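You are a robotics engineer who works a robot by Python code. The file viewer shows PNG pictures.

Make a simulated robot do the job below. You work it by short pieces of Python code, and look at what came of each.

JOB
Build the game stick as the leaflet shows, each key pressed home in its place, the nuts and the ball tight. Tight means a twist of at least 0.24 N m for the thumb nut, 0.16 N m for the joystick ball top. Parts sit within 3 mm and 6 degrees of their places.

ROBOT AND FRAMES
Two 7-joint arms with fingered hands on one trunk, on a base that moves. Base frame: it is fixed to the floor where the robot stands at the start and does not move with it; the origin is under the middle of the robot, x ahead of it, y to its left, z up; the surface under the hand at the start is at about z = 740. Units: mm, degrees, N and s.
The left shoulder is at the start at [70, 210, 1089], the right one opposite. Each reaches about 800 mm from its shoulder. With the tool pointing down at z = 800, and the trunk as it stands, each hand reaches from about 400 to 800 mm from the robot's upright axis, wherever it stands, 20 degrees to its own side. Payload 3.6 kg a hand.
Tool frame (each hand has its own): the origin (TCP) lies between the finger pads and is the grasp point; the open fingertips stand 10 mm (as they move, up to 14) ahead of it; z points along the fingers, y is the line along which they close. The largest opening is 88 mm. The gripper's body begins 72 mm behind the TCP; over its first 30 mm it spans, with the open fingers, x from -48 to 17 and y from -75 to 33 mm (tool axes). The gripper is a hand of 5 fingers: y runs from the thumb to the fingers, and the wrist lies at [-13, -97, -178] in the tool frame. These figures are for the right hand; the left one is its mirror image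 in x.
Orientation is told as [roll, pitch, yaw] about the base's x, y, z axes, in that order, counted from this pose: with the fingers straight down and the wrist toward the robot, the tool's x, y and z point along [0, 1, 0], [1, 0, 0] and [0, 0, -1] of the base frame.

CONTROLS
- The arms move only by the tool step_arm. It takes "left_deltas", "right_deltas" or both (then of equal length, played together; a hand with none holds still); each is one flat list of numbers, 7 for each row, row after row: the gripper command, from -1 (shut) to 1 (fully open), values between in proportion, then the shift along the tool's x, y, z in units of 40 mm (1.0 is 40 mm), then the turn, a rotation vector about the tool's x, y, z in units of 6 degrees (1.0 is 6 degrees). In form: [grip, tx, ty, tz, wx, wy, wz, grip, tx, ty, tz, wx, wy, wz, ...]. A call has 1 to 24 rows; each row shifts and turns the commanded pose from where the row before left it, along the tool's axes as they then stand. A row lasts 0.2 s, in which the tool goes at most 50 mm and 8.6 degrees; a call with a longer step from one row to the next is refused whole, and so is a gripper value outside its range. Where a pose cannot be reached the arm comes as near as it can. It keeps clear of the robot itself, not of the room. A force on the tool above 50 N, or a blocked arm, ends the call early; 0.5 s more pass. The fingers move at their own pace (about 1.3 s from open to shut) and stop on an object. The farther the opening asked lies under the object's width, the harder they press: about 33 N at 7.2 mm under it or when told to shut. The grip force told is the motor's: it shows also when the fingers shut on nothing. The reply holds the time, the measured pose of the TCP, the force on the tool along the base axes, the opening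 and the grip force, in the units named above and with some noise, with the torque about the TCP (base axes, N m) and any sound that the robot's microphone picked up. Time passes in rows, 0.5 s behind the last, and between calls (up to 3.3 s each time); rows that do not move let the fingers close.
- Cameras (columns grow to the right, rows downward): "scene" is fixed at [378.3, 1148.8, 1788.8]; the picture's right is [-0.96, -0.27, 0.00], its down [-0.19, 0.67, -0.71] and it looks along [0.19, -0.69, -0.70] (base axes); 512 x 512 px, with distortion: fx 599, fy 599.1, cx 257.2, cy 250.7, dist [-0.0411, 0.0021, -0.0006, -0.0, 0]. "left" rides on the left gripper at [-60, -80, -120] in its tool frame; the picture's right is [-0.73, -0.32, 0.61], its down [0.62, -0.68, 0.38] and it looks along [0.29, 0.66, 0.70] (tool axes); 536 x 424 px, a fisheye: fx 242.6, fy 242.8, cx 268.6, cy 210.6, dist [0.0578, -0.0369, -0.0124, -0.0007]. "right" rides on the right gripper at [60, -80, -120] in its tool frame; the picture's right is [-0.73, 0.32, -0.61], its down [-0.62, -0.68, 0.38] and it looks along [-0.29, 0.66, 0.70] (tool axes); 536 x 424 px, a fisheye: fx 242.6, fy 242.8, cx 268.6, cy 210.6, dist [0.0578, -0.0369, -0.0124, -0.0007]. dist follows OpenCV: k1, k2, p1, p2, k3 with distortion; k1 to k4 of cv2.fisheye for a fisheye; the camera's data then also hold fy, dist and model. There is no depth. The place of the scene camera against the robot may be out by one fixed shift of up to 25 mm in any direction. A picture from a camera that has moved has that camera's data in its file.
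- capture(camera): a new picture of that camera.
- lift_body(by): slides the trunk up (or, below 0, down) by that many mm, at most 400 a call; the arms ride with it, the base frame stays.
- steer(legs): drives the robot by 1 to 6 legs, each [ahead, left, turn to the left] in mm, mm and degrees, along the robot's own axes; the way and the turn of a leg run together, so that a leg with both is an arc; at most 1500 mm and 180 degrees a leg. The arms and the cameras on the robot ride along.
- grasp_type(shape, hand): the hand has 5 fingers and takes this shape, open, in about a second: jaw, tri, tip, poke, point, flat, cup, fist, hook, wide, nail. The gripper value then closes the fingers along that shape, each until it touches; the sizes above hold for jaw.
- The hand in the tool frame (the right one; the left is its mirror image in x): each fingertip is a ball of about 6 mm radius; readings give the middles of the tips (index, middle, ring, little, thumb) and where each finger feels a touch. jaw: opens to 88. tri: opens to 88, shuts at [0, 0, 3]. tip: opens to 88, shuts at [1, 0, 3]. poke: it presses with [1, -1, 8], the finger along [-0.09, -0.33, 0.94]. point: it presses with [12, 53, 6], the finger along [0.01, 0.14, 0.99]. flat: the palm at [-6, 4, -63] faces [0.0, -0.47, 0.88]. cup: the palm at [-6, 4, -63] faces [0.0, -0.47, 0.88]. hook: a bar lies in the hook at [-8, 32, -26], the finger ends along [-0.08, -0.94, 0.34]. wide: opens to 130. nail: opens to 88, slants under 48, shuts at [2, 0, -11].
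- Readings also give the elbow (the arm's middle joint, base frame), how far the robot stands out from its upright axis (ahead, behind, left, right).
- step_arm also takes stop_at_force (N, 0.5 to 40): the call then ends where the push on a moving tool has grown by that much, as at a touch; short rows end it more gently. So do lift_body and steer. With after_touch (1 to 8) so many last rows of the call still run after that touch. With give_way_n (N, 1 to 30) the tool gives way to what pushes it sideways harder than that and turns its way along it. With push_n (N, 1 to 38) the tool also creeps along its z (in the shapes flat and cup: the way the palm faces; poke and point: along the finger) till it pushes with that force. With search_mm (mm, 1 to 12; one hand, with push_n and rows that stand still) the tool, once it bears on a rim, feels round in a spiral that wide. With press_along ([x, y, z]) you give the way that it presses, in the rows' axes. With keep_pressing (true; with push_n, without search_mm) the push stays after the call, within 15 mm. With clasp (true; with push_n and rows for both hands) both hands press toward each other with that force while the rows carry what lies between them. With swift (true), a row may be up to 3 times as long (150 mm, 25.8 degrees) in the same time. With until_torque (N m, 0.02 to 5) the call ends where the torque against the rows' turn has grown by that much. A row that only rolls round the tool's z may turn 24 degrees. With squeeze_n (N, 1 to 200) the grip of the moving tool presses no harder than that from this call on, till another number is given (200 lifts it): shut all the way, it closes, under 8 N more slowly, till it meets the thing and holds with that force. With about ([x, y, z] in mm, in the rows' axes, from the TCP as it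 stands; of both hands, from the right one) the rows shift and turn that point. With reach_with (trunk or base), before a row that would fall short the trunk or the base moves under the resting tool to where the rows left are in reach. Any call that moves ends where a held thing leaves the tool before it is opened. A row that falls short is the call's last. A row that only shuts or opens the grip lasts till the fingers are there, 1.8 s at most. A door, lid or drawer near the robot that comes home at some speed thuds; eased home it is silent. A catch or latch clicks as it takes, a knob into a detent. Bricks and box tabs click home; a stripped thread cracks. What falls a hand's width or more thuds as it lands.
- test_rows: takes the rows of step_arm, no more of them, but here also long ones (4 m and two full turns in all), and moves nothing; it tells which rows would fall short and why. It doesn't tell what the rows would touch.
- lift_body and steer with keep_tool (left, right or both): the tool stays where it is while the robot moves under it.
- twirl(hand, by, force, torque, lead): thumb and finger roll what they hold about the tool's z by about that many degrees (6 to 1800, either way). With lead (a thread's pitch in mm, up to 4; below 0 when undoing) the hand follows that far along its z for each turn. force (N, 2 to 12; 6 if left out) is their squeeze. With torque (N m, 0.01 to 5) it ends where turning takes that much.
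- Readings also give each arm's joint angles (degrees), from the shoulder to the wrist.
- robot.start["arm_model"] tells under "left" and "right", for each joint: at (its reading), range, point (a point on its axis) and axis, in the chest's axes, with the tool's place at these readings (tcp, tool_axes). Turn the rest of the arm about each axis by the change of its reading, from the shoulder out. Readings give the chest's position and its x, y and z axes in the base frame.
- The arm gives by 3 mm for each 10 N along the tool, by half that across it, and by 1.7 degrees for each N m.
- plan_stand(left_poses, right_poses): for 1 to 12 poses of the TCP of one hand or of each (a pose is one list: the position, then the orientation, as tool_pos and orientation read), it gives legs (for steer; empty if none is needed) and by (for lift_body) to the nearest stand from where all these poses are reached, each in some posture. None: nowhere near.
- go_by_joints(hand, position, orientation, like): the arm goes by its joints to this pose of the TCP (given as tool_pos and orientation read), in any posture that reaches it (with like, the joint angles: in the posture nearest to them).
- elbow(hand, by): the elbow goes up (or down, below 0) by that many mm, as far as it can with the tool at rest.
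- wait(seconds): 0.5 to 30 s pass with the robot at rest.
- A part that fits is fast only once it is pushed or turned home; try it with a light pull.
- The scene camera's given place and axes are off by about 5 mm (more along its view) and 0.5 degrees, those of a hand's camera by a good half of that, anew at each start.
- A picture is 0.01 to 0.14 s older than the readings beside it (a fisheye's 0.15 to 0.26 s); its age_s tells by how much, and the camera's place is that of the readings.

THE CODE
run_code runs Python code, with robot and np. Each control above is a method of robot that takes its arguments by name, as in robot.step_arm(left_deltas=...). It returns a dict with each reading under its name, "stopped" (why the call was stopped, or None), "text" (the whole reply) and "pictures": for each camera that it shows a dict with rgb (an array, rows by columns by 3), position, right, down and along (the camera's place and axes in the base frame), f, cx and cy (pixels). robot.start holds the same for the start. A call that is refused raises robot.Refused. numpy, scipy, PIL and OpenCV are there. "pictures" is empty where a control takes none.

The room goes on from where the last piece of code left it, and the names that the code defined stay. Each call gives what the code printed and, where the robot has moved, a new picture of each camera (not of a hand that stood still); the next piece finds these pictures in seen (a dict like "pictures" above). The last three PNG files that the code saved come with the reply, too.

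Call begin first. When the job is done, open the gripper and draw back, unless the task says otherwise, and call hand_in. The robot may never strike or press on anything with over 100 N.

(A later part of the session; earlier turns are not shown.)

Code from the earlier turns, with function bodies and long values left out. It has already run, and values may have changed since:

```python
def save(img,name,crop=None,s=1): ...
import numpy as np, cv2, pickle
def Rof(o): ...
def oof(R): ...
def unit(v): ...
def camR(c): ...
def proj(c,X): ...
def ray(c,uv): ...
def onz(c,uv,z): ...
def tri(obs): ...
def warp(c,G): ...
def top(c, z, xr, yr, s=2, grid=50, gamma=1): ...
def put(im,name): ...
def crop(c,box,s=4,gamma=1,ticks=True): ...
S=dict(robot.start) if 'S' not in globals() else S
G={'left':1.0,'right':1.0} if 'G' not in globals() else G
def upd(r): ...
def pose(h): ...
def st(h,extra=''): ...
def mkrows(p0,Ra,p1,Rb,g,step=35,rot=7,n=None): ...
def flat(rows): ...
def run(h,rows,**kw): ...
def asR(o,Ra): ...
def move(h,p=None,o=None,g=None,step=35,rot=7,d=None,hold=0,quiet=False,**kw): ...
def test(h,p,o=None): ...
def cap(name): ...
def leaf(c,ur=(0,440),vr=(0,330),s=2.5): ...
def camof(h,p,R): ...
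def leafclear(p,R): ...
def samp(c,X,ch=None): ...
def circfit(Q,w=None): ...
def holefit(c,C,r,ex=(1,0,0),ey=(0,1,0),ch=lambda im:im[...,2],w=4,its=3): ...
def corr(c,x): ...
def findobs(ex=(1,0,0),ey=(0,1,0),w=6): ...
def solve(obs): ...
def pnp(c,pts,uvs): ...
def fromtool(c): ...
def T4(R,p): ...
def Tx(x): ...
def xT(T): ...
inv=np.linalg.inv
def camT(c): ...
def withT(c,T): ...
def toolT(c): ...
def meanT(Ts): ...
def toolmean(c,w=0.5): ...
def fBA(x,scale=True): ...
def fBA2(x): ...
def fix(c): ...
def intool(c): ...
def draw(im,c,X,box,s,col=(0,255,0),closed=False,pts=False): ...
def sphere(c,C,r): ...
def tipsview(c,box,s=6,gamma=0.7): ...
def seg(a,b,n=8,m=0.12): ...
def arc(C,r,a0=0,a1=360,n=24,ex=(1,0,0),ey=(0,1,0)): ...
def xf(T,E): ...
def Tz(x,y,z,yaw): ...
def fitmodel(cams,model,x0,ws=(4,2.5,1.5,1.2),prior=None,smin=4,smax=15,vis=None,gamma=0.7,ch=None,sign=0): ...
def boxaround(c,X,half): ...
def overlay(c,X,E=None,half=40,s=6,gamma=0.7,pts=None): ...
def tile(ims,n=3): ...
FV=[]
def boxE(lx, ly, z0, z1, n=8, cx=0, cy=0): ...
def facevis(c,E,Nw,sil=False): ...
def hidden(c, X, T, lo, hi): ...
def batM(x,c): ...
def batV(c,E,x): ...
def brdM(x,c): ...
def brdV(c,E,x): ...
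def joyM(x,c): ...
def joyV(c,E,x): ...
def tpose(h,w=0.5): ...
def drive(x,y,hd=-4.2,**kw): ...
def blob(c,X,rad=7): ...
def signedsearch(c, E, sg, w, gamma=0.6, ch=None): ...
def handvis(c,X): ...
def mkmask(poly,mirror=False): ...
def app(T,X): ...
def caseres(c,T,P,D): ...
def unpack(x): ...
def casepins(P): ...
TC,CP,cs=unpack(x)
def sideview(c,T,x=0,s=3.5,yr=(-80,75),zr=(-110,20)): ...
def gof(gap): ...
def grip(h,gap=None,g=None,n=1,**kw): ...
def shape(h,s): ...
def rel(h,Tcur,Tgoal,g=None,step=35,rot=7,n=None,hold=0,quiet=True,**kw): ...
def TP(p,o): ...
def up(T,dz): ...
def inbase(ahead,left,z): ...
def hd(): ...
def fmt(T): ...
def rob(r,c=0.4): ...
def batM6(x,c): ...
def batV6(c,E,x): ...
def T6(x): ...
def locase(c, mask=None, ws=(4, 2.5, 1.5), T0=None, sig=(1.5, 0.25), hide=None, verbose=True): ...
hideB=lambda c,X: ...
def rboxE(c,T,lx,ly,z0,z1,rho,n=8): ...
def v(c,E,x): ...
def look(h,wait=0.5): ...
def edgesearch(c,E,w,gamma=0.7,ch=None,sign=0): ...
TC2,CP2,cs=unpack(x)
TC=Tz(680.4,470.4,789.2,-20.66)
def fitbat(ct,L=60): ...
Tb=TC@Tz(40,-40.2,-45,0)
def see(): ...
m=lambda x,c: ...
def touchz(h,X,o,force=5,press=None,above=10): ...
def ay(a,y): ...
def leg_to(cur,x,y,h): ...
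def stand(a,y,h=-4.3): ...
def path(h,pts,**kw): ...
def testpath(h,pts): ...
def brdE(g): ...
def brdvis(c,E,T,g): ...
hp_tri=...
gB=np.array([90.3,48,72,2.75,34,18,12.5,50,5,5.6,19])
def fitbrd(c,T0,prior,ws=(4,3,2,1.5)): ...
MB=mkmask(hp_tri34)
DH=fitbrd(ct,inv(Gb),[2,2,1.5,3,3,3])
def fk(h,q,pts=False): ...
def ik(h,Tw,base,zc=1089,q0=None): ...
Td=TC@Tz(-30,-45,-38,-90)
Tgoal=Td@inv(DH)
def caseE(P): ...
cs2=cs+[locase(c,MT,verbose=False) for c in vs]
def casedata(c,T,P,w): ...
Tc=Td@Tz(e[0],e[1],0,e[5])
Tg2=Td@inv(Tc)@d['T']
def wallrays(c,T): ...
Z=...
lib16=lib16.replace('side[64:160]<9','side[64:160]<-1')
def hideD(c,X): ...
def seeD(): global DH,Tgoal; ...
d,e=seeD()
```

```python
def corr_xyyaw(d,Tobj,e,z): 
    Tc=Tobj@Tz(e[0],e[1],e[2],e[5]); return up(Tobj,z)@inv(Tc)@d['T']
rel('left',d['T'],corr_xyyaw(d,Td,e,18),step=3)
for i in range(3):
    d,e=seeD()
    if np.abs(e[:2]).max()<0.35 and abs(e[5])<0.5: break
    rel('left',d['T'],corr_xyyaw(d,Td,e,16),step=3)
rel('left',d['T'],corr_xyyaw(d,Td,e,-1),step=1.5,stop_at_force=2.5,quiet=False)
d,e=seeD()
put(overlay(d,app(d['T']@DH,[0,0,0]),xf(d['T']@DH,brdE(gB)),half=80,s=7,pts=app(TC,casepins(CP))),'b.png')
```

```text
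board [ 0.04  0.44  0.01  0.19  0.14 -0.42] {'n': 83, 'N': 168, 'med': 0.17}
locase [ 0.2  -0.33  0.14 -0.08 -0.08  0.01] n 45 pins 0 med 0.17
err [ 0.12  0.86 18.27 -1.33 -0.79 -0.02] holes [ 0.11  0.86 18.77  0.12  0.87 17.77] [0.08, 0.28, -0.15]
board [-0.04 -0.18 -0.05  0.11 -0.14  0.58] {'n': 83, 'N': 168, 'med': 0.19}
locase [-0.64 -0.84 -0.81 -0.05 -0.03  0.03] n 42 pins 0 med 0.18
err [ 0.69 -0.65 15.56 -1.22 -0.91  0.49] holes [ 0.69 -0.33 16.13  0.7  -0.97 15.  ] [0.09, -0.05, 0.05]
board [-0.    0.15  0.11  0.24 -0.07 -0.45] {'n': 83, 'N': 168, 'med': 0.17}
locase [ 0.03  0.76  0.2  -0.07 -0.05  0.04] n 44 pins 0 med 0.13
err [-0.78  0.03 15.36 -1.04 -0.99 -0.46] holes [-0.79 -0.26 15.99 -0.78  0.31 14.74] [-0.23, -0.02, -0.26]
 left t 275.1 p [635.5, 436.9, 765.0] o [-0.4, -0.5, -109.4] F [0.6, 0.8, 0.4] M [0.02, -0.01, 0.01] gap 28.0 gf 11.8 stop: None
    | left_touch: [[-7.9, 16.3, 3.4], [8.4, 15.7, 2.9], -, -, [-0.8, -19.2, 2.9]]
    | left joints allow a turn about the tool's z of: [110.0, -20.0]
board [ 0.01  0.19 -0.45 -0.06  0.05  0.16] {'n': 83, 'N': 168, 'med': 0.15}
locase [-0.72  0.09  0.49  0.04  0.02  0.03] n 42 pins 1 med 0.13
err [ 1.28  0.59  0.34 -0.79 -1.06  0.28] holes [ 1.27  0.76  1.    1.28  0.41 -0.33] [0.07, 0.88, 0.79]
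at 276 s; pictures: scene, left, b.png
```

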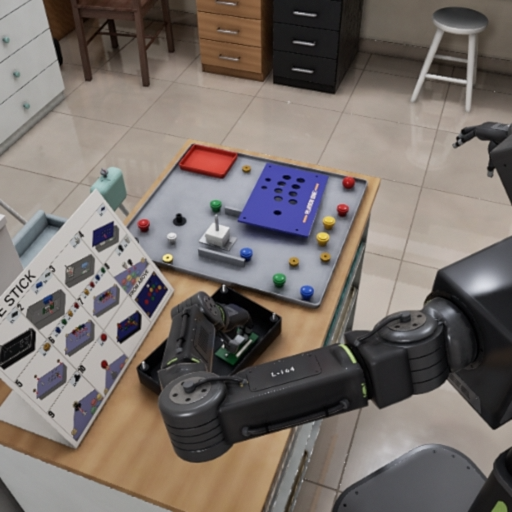

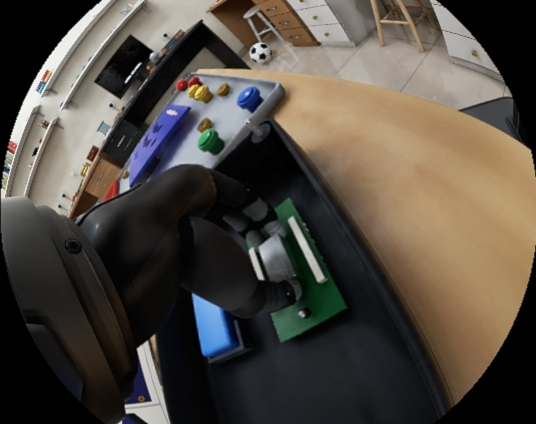

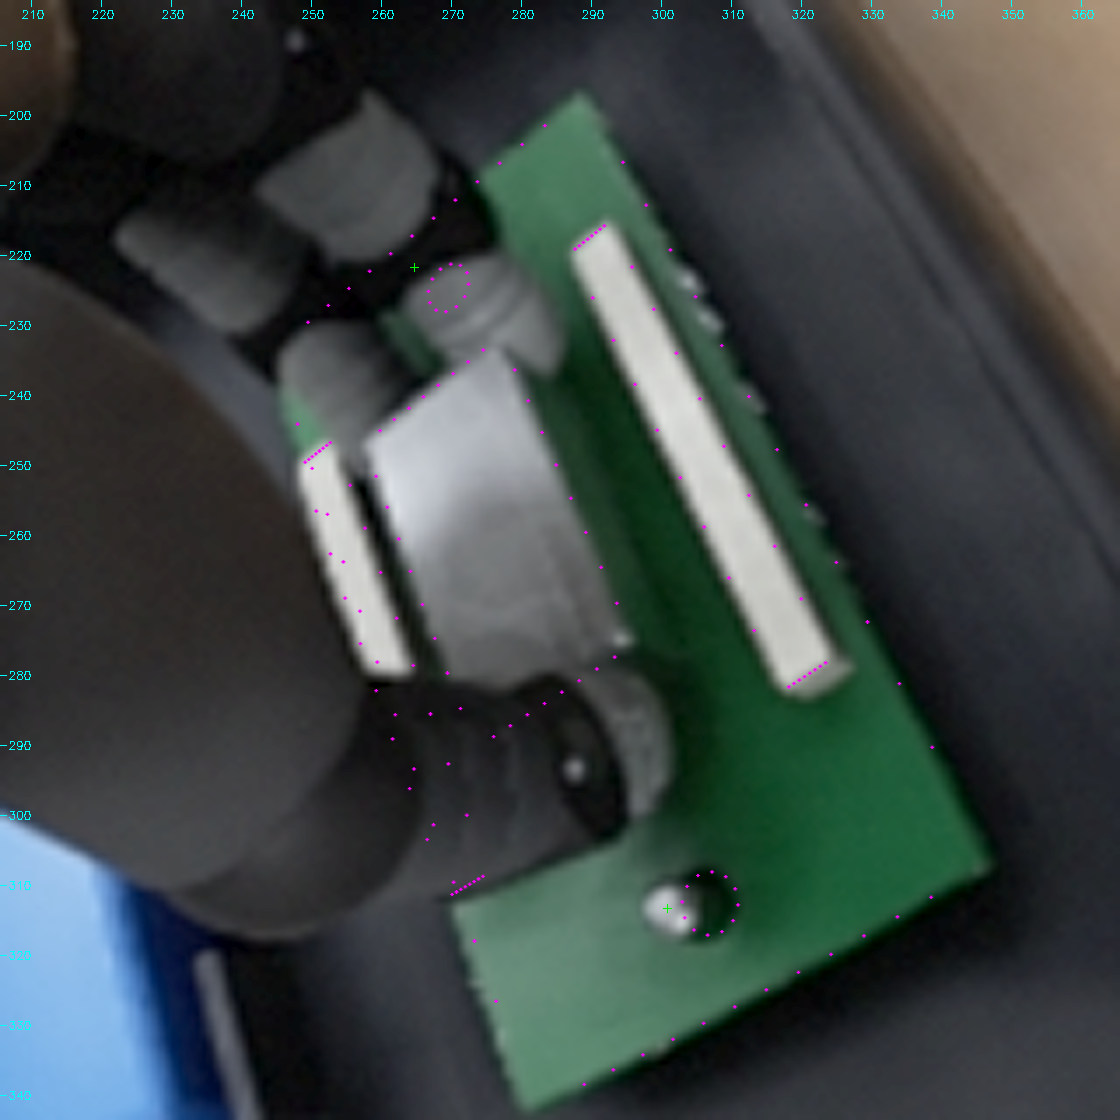

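```python
run('left',[[G['left'],0,0,1/40,0,0,0]]*6,stop_at_force=4); st('left')
d,e=seeD()
grip('left',38,n=2); st('left')
move('left',d=[0,0,15],step=5,stop_at_force=3); move('left',d=[0,0,70],step=25,quiet=True)
move('left',[690,470,860],[0,0,-50],quiet=True)
def hideAll(c,X):
    Xc=app(inv(TC),X)
    inner=(np.abs(Xc[:,0]-40)<17.5)&(np.abs(Xc[:,1]+40)<31.5)
    return hidden(c,X,Tb,[-16,-30,-1],[16,30,21])|inner
d=locase(look('left'),MB,hide=hideAll); d['mask']=MB
Tq=fitbrd(d,Td,[2,2,2,2,2,2]); 
put(overlay(d,Td[:3,3],xf(Tq,brdE(gB)),half=80,s=6,pts=app(TC,casepins(CP))),'b.png')
```

```text
left t 276.9 p [635.5, 436.9, 764.8] o [-0.4, -0.4, -109.3] F [0.4, 0.1, 0.0] M [-0.03, 0.03, 0.02] gap 26.8 gf 11.9 stop: stopped in row 4 (left hand): the force on the tool changed by as much as was asked; the commanded pose now lies on the row's line, as far along as the tool got
    | left_touch: [[-7.0, 16.1, 4.0], [7.1, 15.8, 2.5], -, -, [0.7, -18.4, 2.9]]
    | left joints allow a turn about the tool's z of: [140.0, -20.0]
    | stopped in row 4 (left hand): the force on the tool changed by as much as was asked; the commanded pose now lies on the row's line, as far along as the tool got
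board [-0.05  0.13 -0.11  0.25  0.36 -1.24] {'n': 81, 'N': 168, 'med': 0.16}
locase [-0.05  0.27 -0.61  0.04  0.01 -0.01] n 40 pins 1 med 0.17
err [ 1.16  0.41 -0.03 -0.46 -0.61 -0.87] holes [ 1.15 -0.13  0.35  1.17  0.96 -0.42] [-0.05, 0.53, 0.14]
 left t 279.0 p [635.0, 436.4, 764.5] o [-0.3, -0.4, -109.3] F [-0.7, 0.4, 0.8] M [0.0, 0.01, -0.01] gap 39.0 gf 0.0 stop: None
    | left_mean force: [0.14, 0.4, 0.8]
    | left_touch: [-, -, -, -, [-2.0, -33.2, 9.4]]
    | right_mean force: [0.03, 0.18, 0.03]
    | left joints allow a turn about the tool's z of: [140.0, -20.0]
 left t 280.3 p [635.9, 437.2, 778.9] o [-0.3, -0.4, -109.3] F [-0.3, -0.2, -1.0] M [0.0, 0.02, -0.02] gap 38.0 gf 0.0 stop: None
    | left joints allow a turn about the tool's z of: [100.0, -100.0]
locase [ 0.55  0.91 -0.23 -0.09  0.13 -0.06] n 117 pins 3 med 0.11
board [ 0.74  0.01  0.57 -0.28 -0.63  0.09] {'n': 165, 'N': 168, 'med': 0.16}
at 285 s; pictures: scene, left, b.png
```

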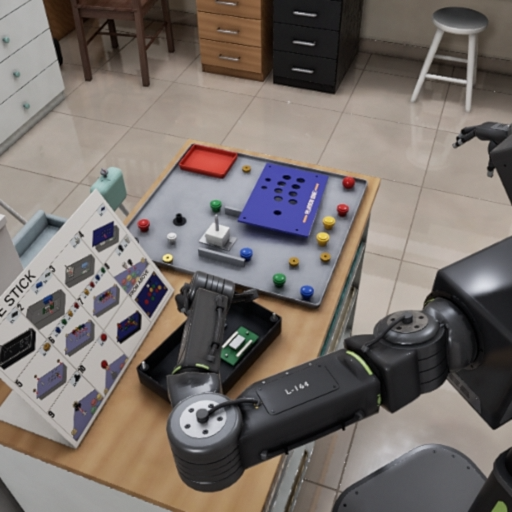

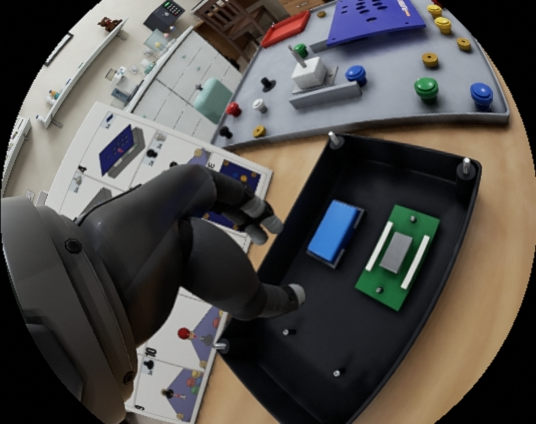

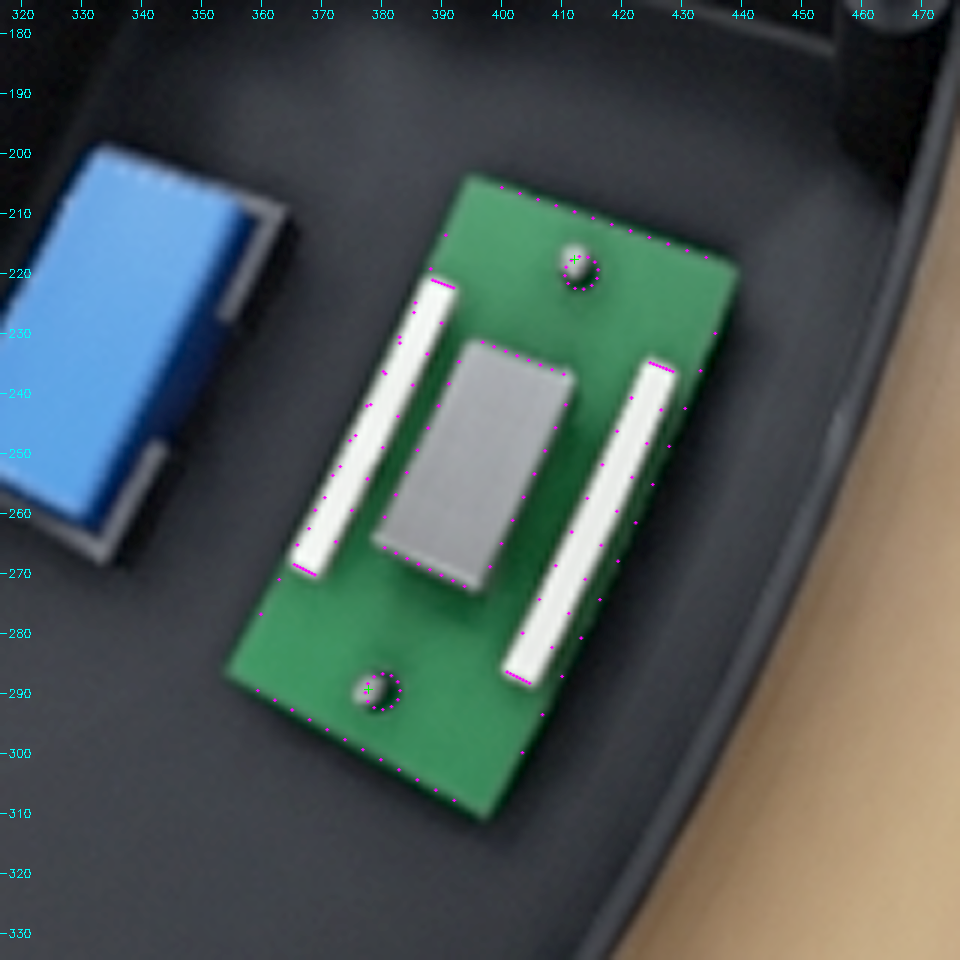

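```python
def so(x,c): return xf(TC,np.concatenate([arc([-30,-9,x[0]],x[1],n=16),arc([-30,-81,x[0]],x[1],n=16)]))
print('standoff',fitmodel(cs,so,[-39,5],ws=(1.5,1.2),smin=2,smax=6,gamma=0.6))
move('left',inbase(470,260,950),[0,0,hd()+5],quiet=True,g=gof(64))
stand(135,-30)
JV=[]
for p,o in (([800,180,890],[0,0,-8]),([820,150,885],[0,0,25]),([790,200,885],[0,0,-50]),([760,170,880],[0,0,-8])):
    t=test('left',p,o)
    if not t.startswith('every'): print(p,o,t); continue
    move('left',p,o,quiet=True); JV.append(look('left')); JV[-1]['mask']=mkmask(hp_tri)
put(tile([overlay(c,[778,136,775],half=80,s=4) for c in JV],2),'a.png')
```

```text
standoff (array([-39.45,   5.09]), {'n': 145, 'N': 192, 'med': 0.34})
base [127.8, -35.1, -4.9]
at 302 s; pictures: scene, right, left, a.png
```

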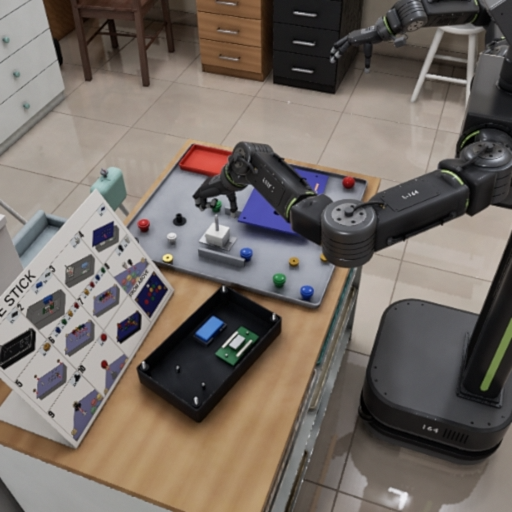

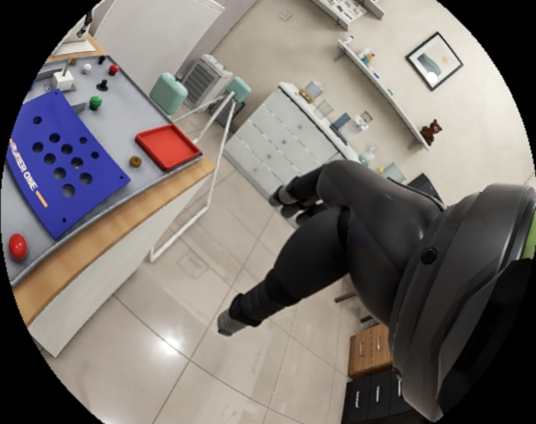

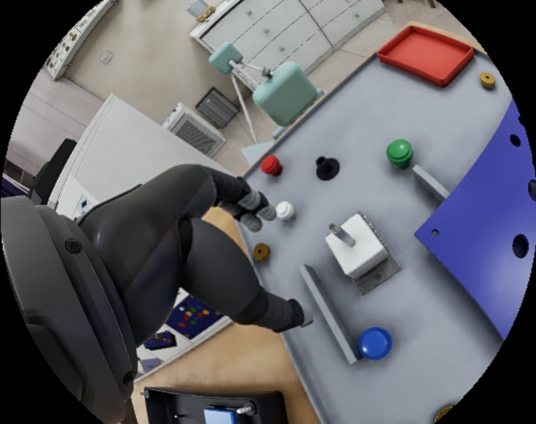

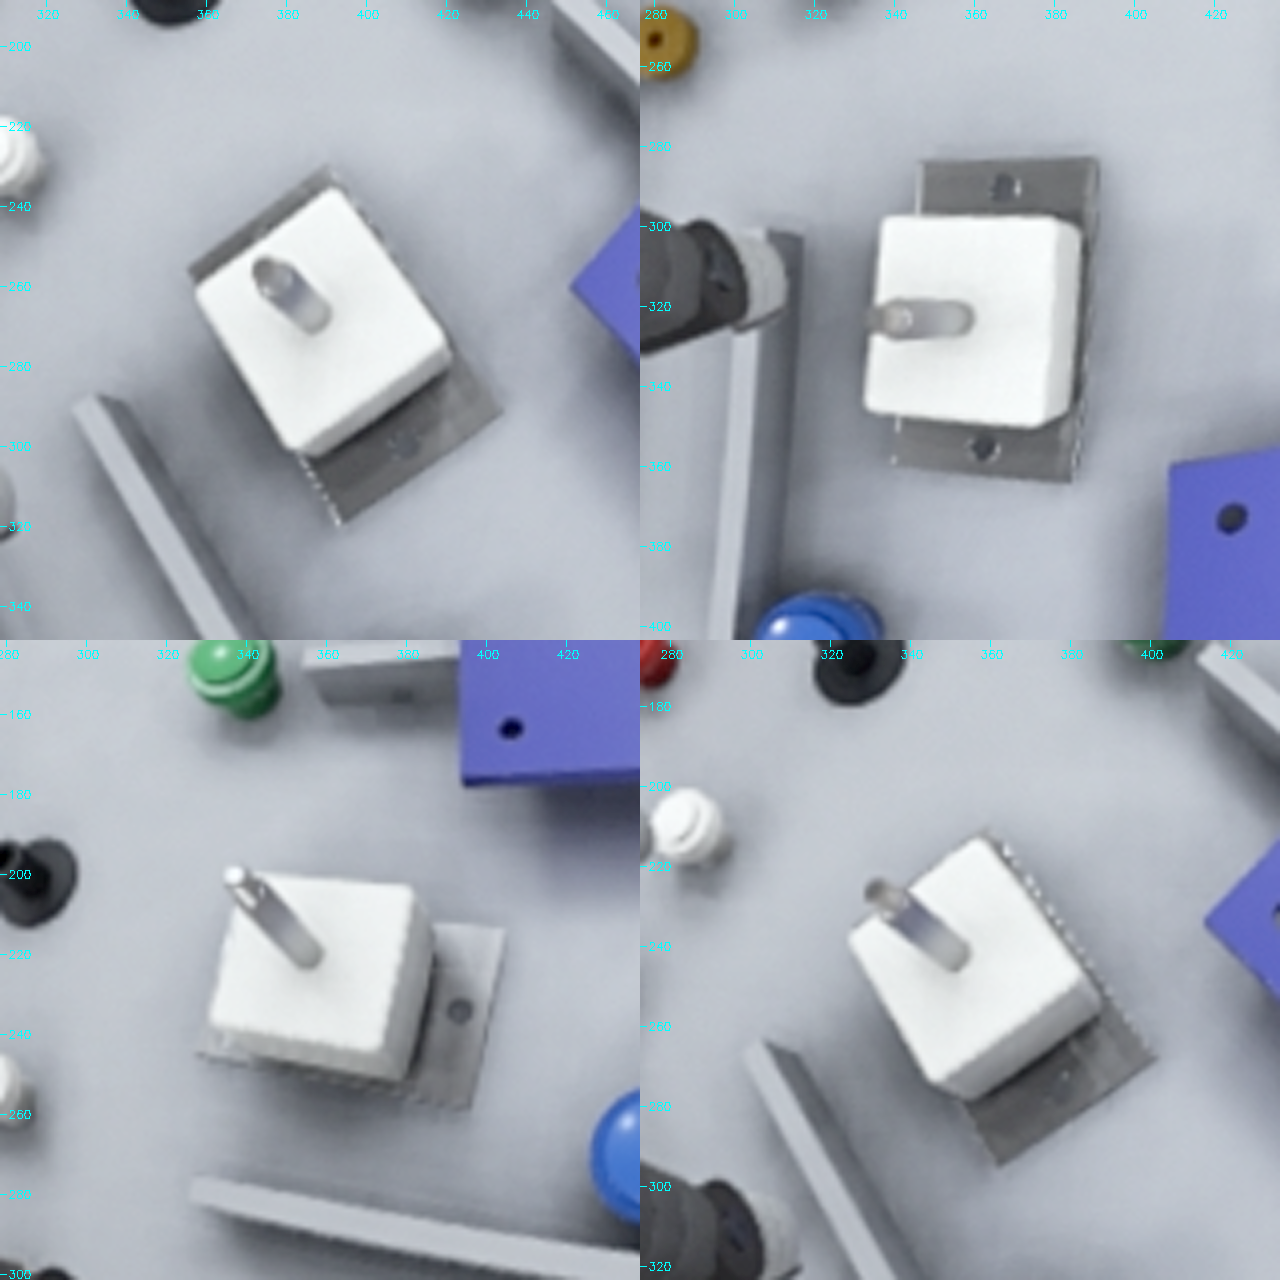

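```python
def joyE(c,T,g):
    # g: base lx, ly, hole pitch, hole r, body lx, ly, h ; origin on the base's top
    Eb,Nb=boxE(g[0],g[1],-2,0,14); Eb=xf(T,Eb); sb_=facevis(c,Eb,Nb@T[:3,:3].T,True)
    Eh=xf(T,np.concatenate([arc([g[2]/2,0,0],g[3],n=10),arc([-g[2]/2,0,0],g[3],n=10)]))
    Ec,sc_=rboxE(c,T,g[4],g[5],-2,g[6],1.5,n=10); sc_[:40]=0
    E=np.concatenate([Eb,Eh,Ec]); v=np.r_[sb_,np.ones(20),sc_]
    hid=hidden(c,E[:,0],T,[-g[4]/2,-g[5]/2,0],[g[4]/2,g[5]/2,g[6]]); hid[len(Eb)+20:]=False
    hid|=hidden(c,E[:,0],T,[-6,-6,g[6]+1],[6,6,88])
    return E,v*~hid*handvis(c,E[:,0])
cams=JV+[FV[i] for i in (9,10,11,12,13,14)]
xj2,info=fitmodel(cams,lambda x,c:joyE(c,Tz(*x[:4]),x[4:])[0],[778.5,135.9,746.5,-7.5,86,50,68,3,48,45,32],ws=(4,3,2,1.5),vis=lambda c,E,x:joyE(c,Tz(*x[:4]),x[4:])[1]);print(xj2,info)
tp,e=tri([(JV[0],(375,256)),(JV[1],(335.5,323)),(JV[2],(337,200.5)),(JV[3],(332,226.5)),(FV[9],(94.8,92.5)),(FV[11],(137,60.7))]); print(tp,e)
tp2,e=tri([(JV[1],(342,322.8)),(JV[2],(341.5,205.5)),(JV[3],(336,230)),(FV[11],(133.8,68))]); print(tp2,e)
ims=[]
for c in JV:
    E,v=joyE(c,Tz(*xj2[:4]),xj2[4:]); ims.append(overlay(c,[778,136,775],E[v>0],half=64,s=5,pts=[tp,tp2]))
put(tile(ims,2),'a.png')
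```

```text
[779.08 136.03 747.19  -8.16  85.41  43.02  68.     3.41  47.47  43.36  32.73] {'n': 728, 'N': 2360, 'med': 0.29}
[779.38 135.92 828.63] [0.2, 0.1, 1.4, 0.9, 0.7, 0.4]
[779.71 135.93 817.84] [1.0, 1.2, 0.4, 1.0]
at 302 s; pictures: a.png
```

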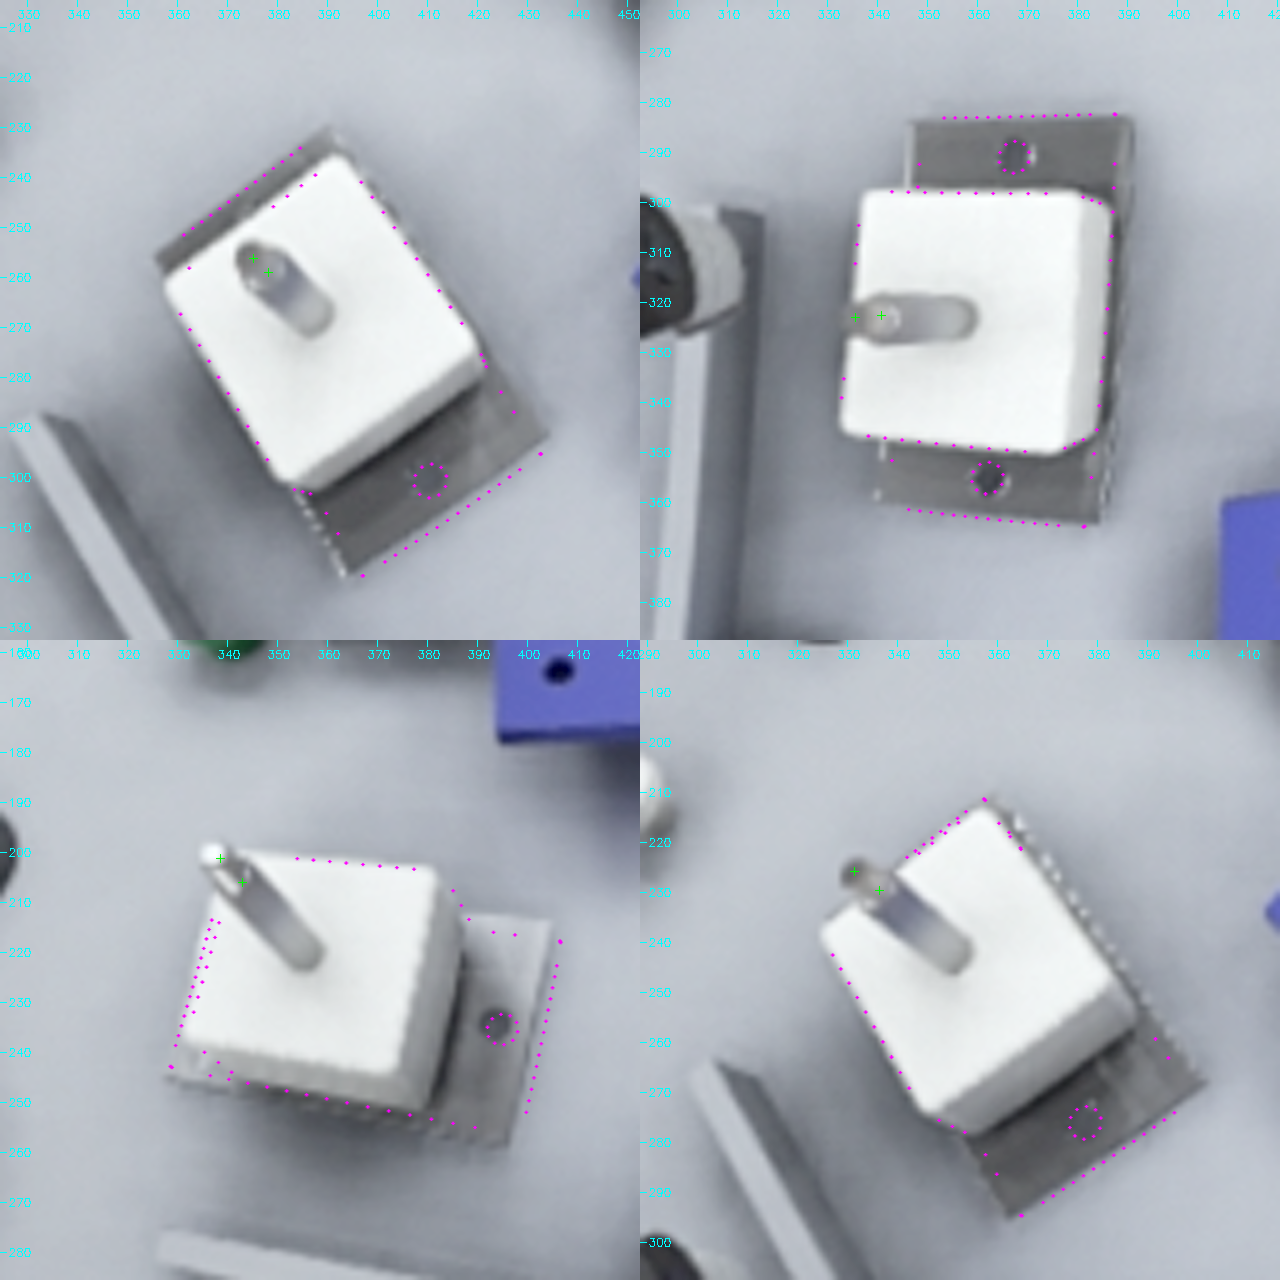

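```python
def jm(x,c):
    i=[k for k,cc in enumerate(JV) if cc is c][0]
    return joyE(c,Tz(*(x[:4]+np.r_[x[11+3*i:14+3*i],0])),x[4:11])
xj3,info=fitmodel(JV,lambda x,c:jm(x,c)[0],np.r_[779.3,136,746.7,-8.1,84,49,68,3.2,48,44,32.5,np.zeros(12)],ws=(2,1.5,1.5),vis=lambda c,E,x:jm(x,c)[1],prior=[2,2,1,1,2,2,.05,.5,1,1,1]+[0.4]*12);print(xj3,info)
gJ=xj3[4:11].copy()
def fitjoy(c,T0,prior,ws=(3,2,1.5)):
    x,info=fitmodel([c],lambda x,c:joyE(c,T0@T6(x),gJ)[0],np.zeros(6),ws=ws,vis=lambda c,E,x:joyE(c,T0@T6(x),gJ)[1],prior=prior);print('joy',x,info); return T0@T6(x)
TJ=Tz(*xj3[:4]); Gj=TP([0,0,gJ[6]-3.5],[0,0,0])
move('left',(TJ@up(Gj,75))[:3,3],(TJ@Gj)[:3,:3],g=gof(64),quiet=True)
c=look('left'); c['mask']=mkmask(hp_tri); TJ=fitjoy(c,TJ,[3,3,.7,.1,.1,2])
rel('left',c['T'],TJ@up(Gj,20),step=10,stop_at_force=3)
c=look('left'); c['mask']=mkmask(hp_tri); TJ=fitjoy(c,TJ,[3,3,.7,.1,.1,2])
rel('left',c['T'],TJ@Gj,step=5,stop_at_force=3,quiet=False)
c=look('left'); c['mask']=mkmask(hp_tri); TJ=fitjoy(c,TJ,[3,3,.7,.1,.1,2]); print(xT(inv(TJ@Gj)@c['T']))
E,v=joyE(c,TJ,gJ); put(overlay(c,TJ[:3,3]+[0,0,20],E[v>0],half=90,s=5),'a.png')
```

```text
[779.83 135.71 747.49  -7.96  84.29  47.32  68.     3.37  47.48  43.29  32.73   0.04   0.15   0.03  -0.81  -0.21  -0.03   0.25  -0.18   0.01  -1.13   0.21
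   0.05] {'n': 332, 'N': 944, 'med': 0.17}
joy [-0.78  0.62  0.03  0.01  0.02 -0.29] {'n': 76, 'N': 236, 'med': 0.18}
joy [ 0.15  0.28 -0.09  0.01  0.    0.52] {'n': 58, 'N': 236, 'med': 0.14}
 left t 308.6 p [779.2, 137.0, 776.5] o [0.2, 0.2, -7.8] F [-0.8, 0.1, -0.8] M [0.0, -0.03, 0.03] gap 63.8 gf 0.0 stop: None
    | left joints allow a turn about the tool's z of: [80.0, -90.0]
joy [ 0.81  0.18 -0.08  0.01  0.01 -0.23] {'n': 45, 'N': 236, 'med': 0.23}
[-0.37 -1.24  0.15  0.2   0.14 -0.15]
at 309 s; pictures: scene, left, a.png
```

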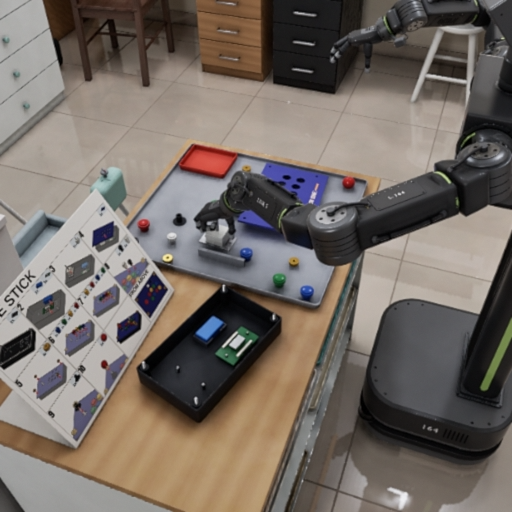

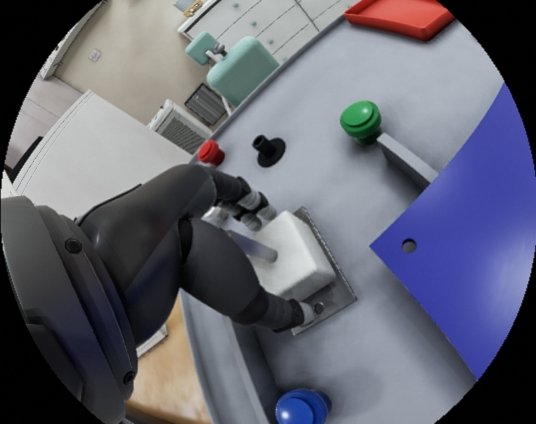

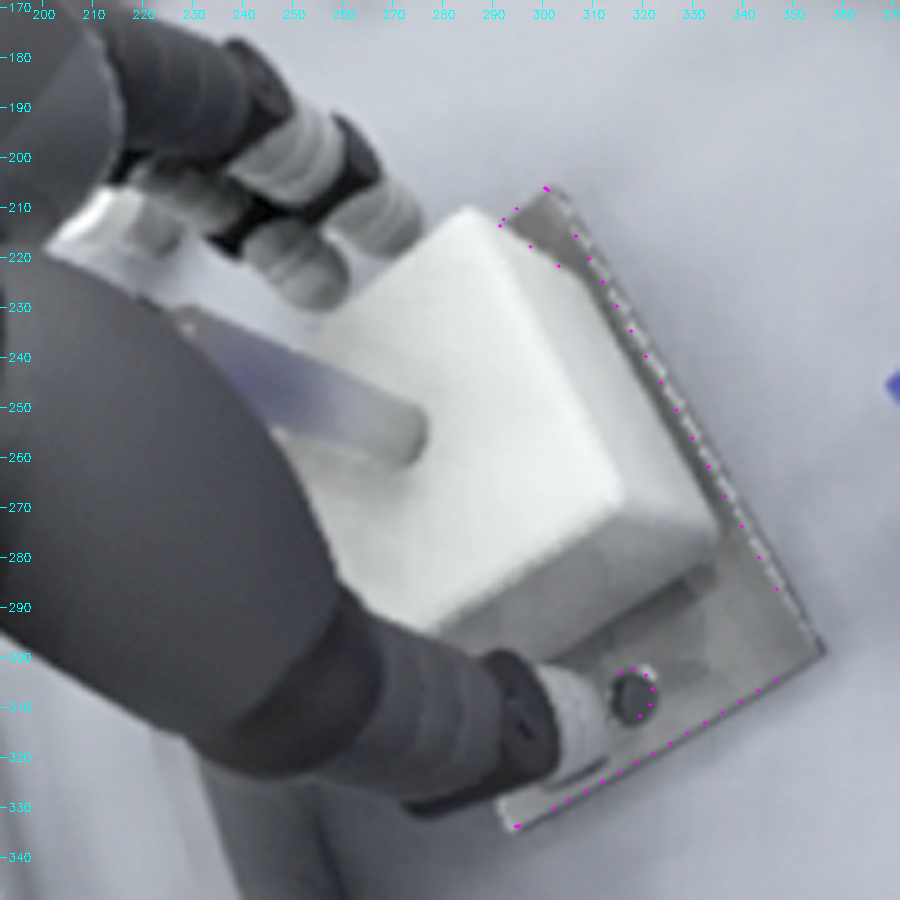

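```python
run('left',[[G['left'],0.3/40,0.8/40,0,0,0,0]])
r=grip('left',g=-1,squeeze_n=15); st('left')
hp_tri48=[(0,190),(75,210),(185,160),(215,165),(265,195),(281,222),(260,240),(250,244),(252,252),(263,284),(300,290),(308,308),(275,323),(235,321),(185,292),(140,345),(130,424),(0,424)]
MJ=mkmask(hp_tri48)
c=look('left'); c['mask']=MJ; TJ=fitjoy(c,TJ,[3,3,.5,.1,.1,2]); JH=inv(c['T'])@TJ; print(JH); cg=c
move('left',d=[0,0,16],step=5); move('left',d=[0,0,80],step=20,quiet=True)
c=look('left'); ct=intool(c); ct['mask']=MJ
JH2=fitjoy(ct,JH,[1,1,.7,2,2,2])
E,v=joyE(ct,JH2,gJ); put(tile([overlay(intool(cg),JH[:3,3]-[0,0,20],None,half=80,s=5),overlay(ct,JH[:3,3]-[0,0,20],E[v>0],half=80,s=5)],2),'a.png')
```

```text
left t 310.9 p [779.2, 136.9, 776.2] o [0.1, 0.3, -7.7] F [0.3, 0.0, -0.3] M [0.03, -0.01, -0.02] gap 44.1 gf 14.7 stop: None
    | left_mean force: [-0.22, 0.0, 0.12]
    | left_touch: [[-6.7, 24.0, 2.4], [7.0, 24.0, 2.9], -, -, [0.3, -24.1, 2.0]]
    | right_mean force: [0.08, -0.15, 0.05]
    | left joints allow a turn about the tool's z of: [80.0, -90.0]
joy [ 1.78  0.48 -0.09 -0.    0.    0.64] {'n': 49, 'N': 236, 'med': 0.21}
[[ 0.01  1.    0.    0.28]
 [ 1.   -0.01 -0.01  1.29]
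 [-0.01  0.   -1.   28.7 ]
 [ 0.    0.    0.    1.  ]]
 left t 312.7 p [778.5, 137.5, 791.1] o [0.1, 0.2, -7.9] F [-0.6, -0.6, -0.6] M [0.0, 0.01, -0.03] gap 40.9 gf 15.7 stop: None
    | left_touch: [[-7.2, 23.8, 3.1], [7.8, 23.8, 3.5], -, -, [-0.1, -24.1, 1.8]]
    | left joints allow a turn about the tool's z of: [80.0, -90.0]
joy [-0.97  0.21 -0.32  0.91 -0.23 -0.17] {'n': 48, 'N': 236, 'med': 0.19}
at 315 s; pictures: scene, left, a.png
```

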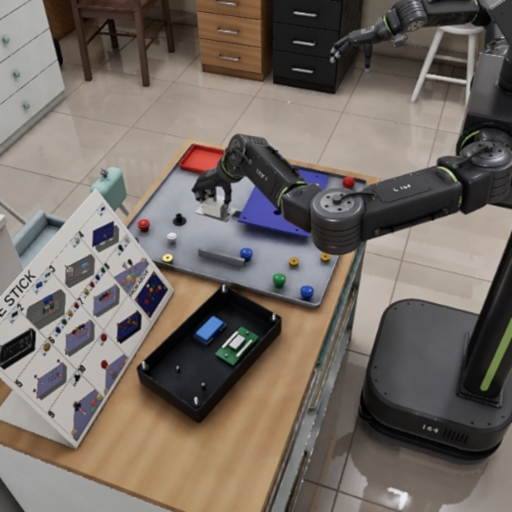

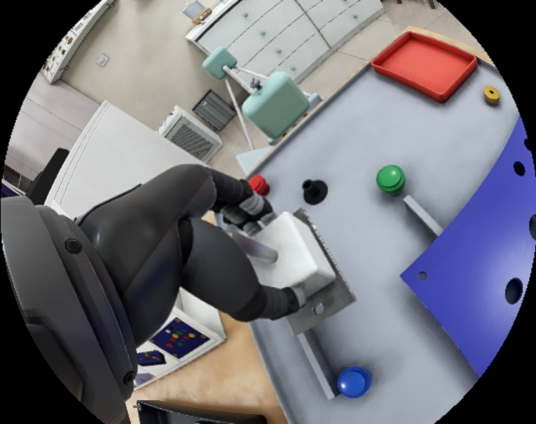

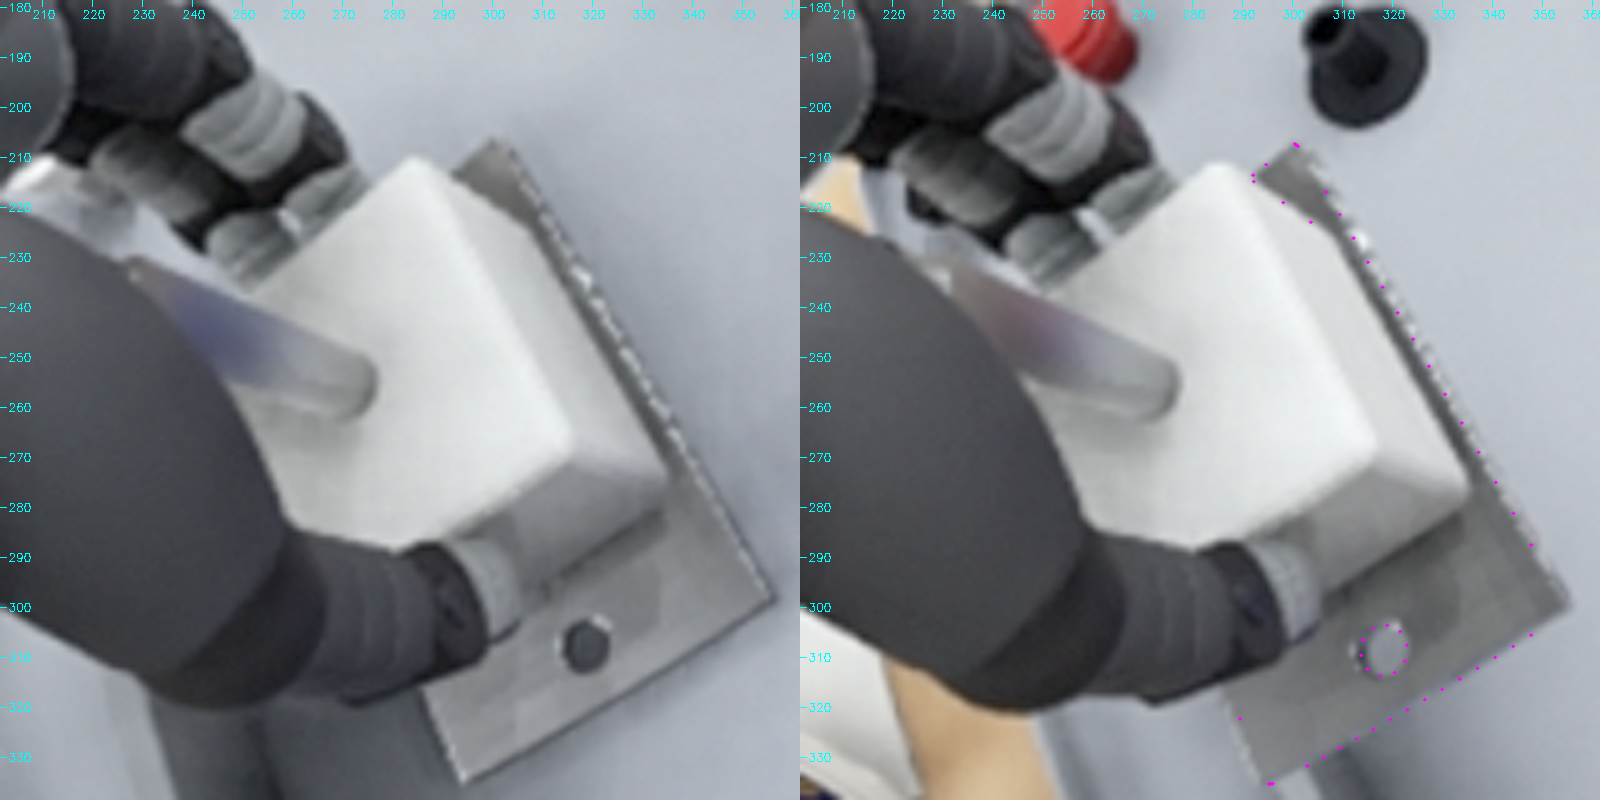

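```python
JH=JH2
move('left',inbase(520,230,920),[0,0,-15],quiet=True,step=25)
stand(130,300)
Tj=TC@Tz(-5,75,-41.5,0)
def hideJ(c,X):
    T=c['T']@JH
    return hidden(c,X,T,[-43,-25,-3],[43,25,1])|hidden(c,X,T,[-25,-23,0],[25,23,34])|hideAll(c,X)
def seeJ():
    global JH
    c=look('left'); ct=intool(c); ct['mask']=MJ
    JH=fitjoy(ct,JH,[.7,.7,0.3,.5,.5,1],ws=(2,1.5))
    d=locase(c,MJ,hide=hideJ,sig=(1.0,0.15))
    e=xT(inv(Tj)@d['T']@JH); print('err',e,S['left_mean force']); return d,e
Tgoal=Tj@inv(JH)
move('left',Tgoal[:3,3]+[0,0,130],Tgoal[:3,:3],quiet=True,step=25)
move('left',Tgoal[:3,3]+[0,0,70],Tgoal[:3,:3],quiet=True,step=20)
d,e=seeJ()
rel('left',d['T'],up(Tj,28)@inv(JH),step=10,stop_at_force=3); d,e=seeJ()
E,v=joyE(d,d['T']@JH,gJ)
put(overlay(d,TC[:3,3],np.concatenate([d['E'],E[v>0]]),half=190,s=3,pts=app(TC,casepins(CP))),'a.png')
put(overlay(d,(d['T']@JH)[:3,3],E[v>0],half=80,s=7,pts=app(TC,casepins(CP))),'b.png')
```

```text
base [151.5, 301.9, -4.4]
joy [ 0.55 -0.24 -0.05 -0.1   0.87 -0.29] {'n': 49, 'N': 236, 'med': 0.17}
locase [-0.72  0.11  0.35 -0.04 -0.06 -0.  ] n 85 pins 2 med 0.09
err [ 0.61  0.39 68.92 -0.14  0.76 -0.31] [0.14, -0.1, -1.29]
joy [-0.1   0.12 -0.1  -0.07  0.2   0.04] {'n': 47, 'N': 236, 'med': 0.16}
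locase [ 0.63  0.08  0.16  0.07 -0.05  0.06] n 84 pins 1 med 0.18
err [-0.38  0.01 28.59  0.02  0.3   0.02] [0.29, 0.28, -1.66]
at 325 s; pictures: scene, right, left, a.png, b.png
```

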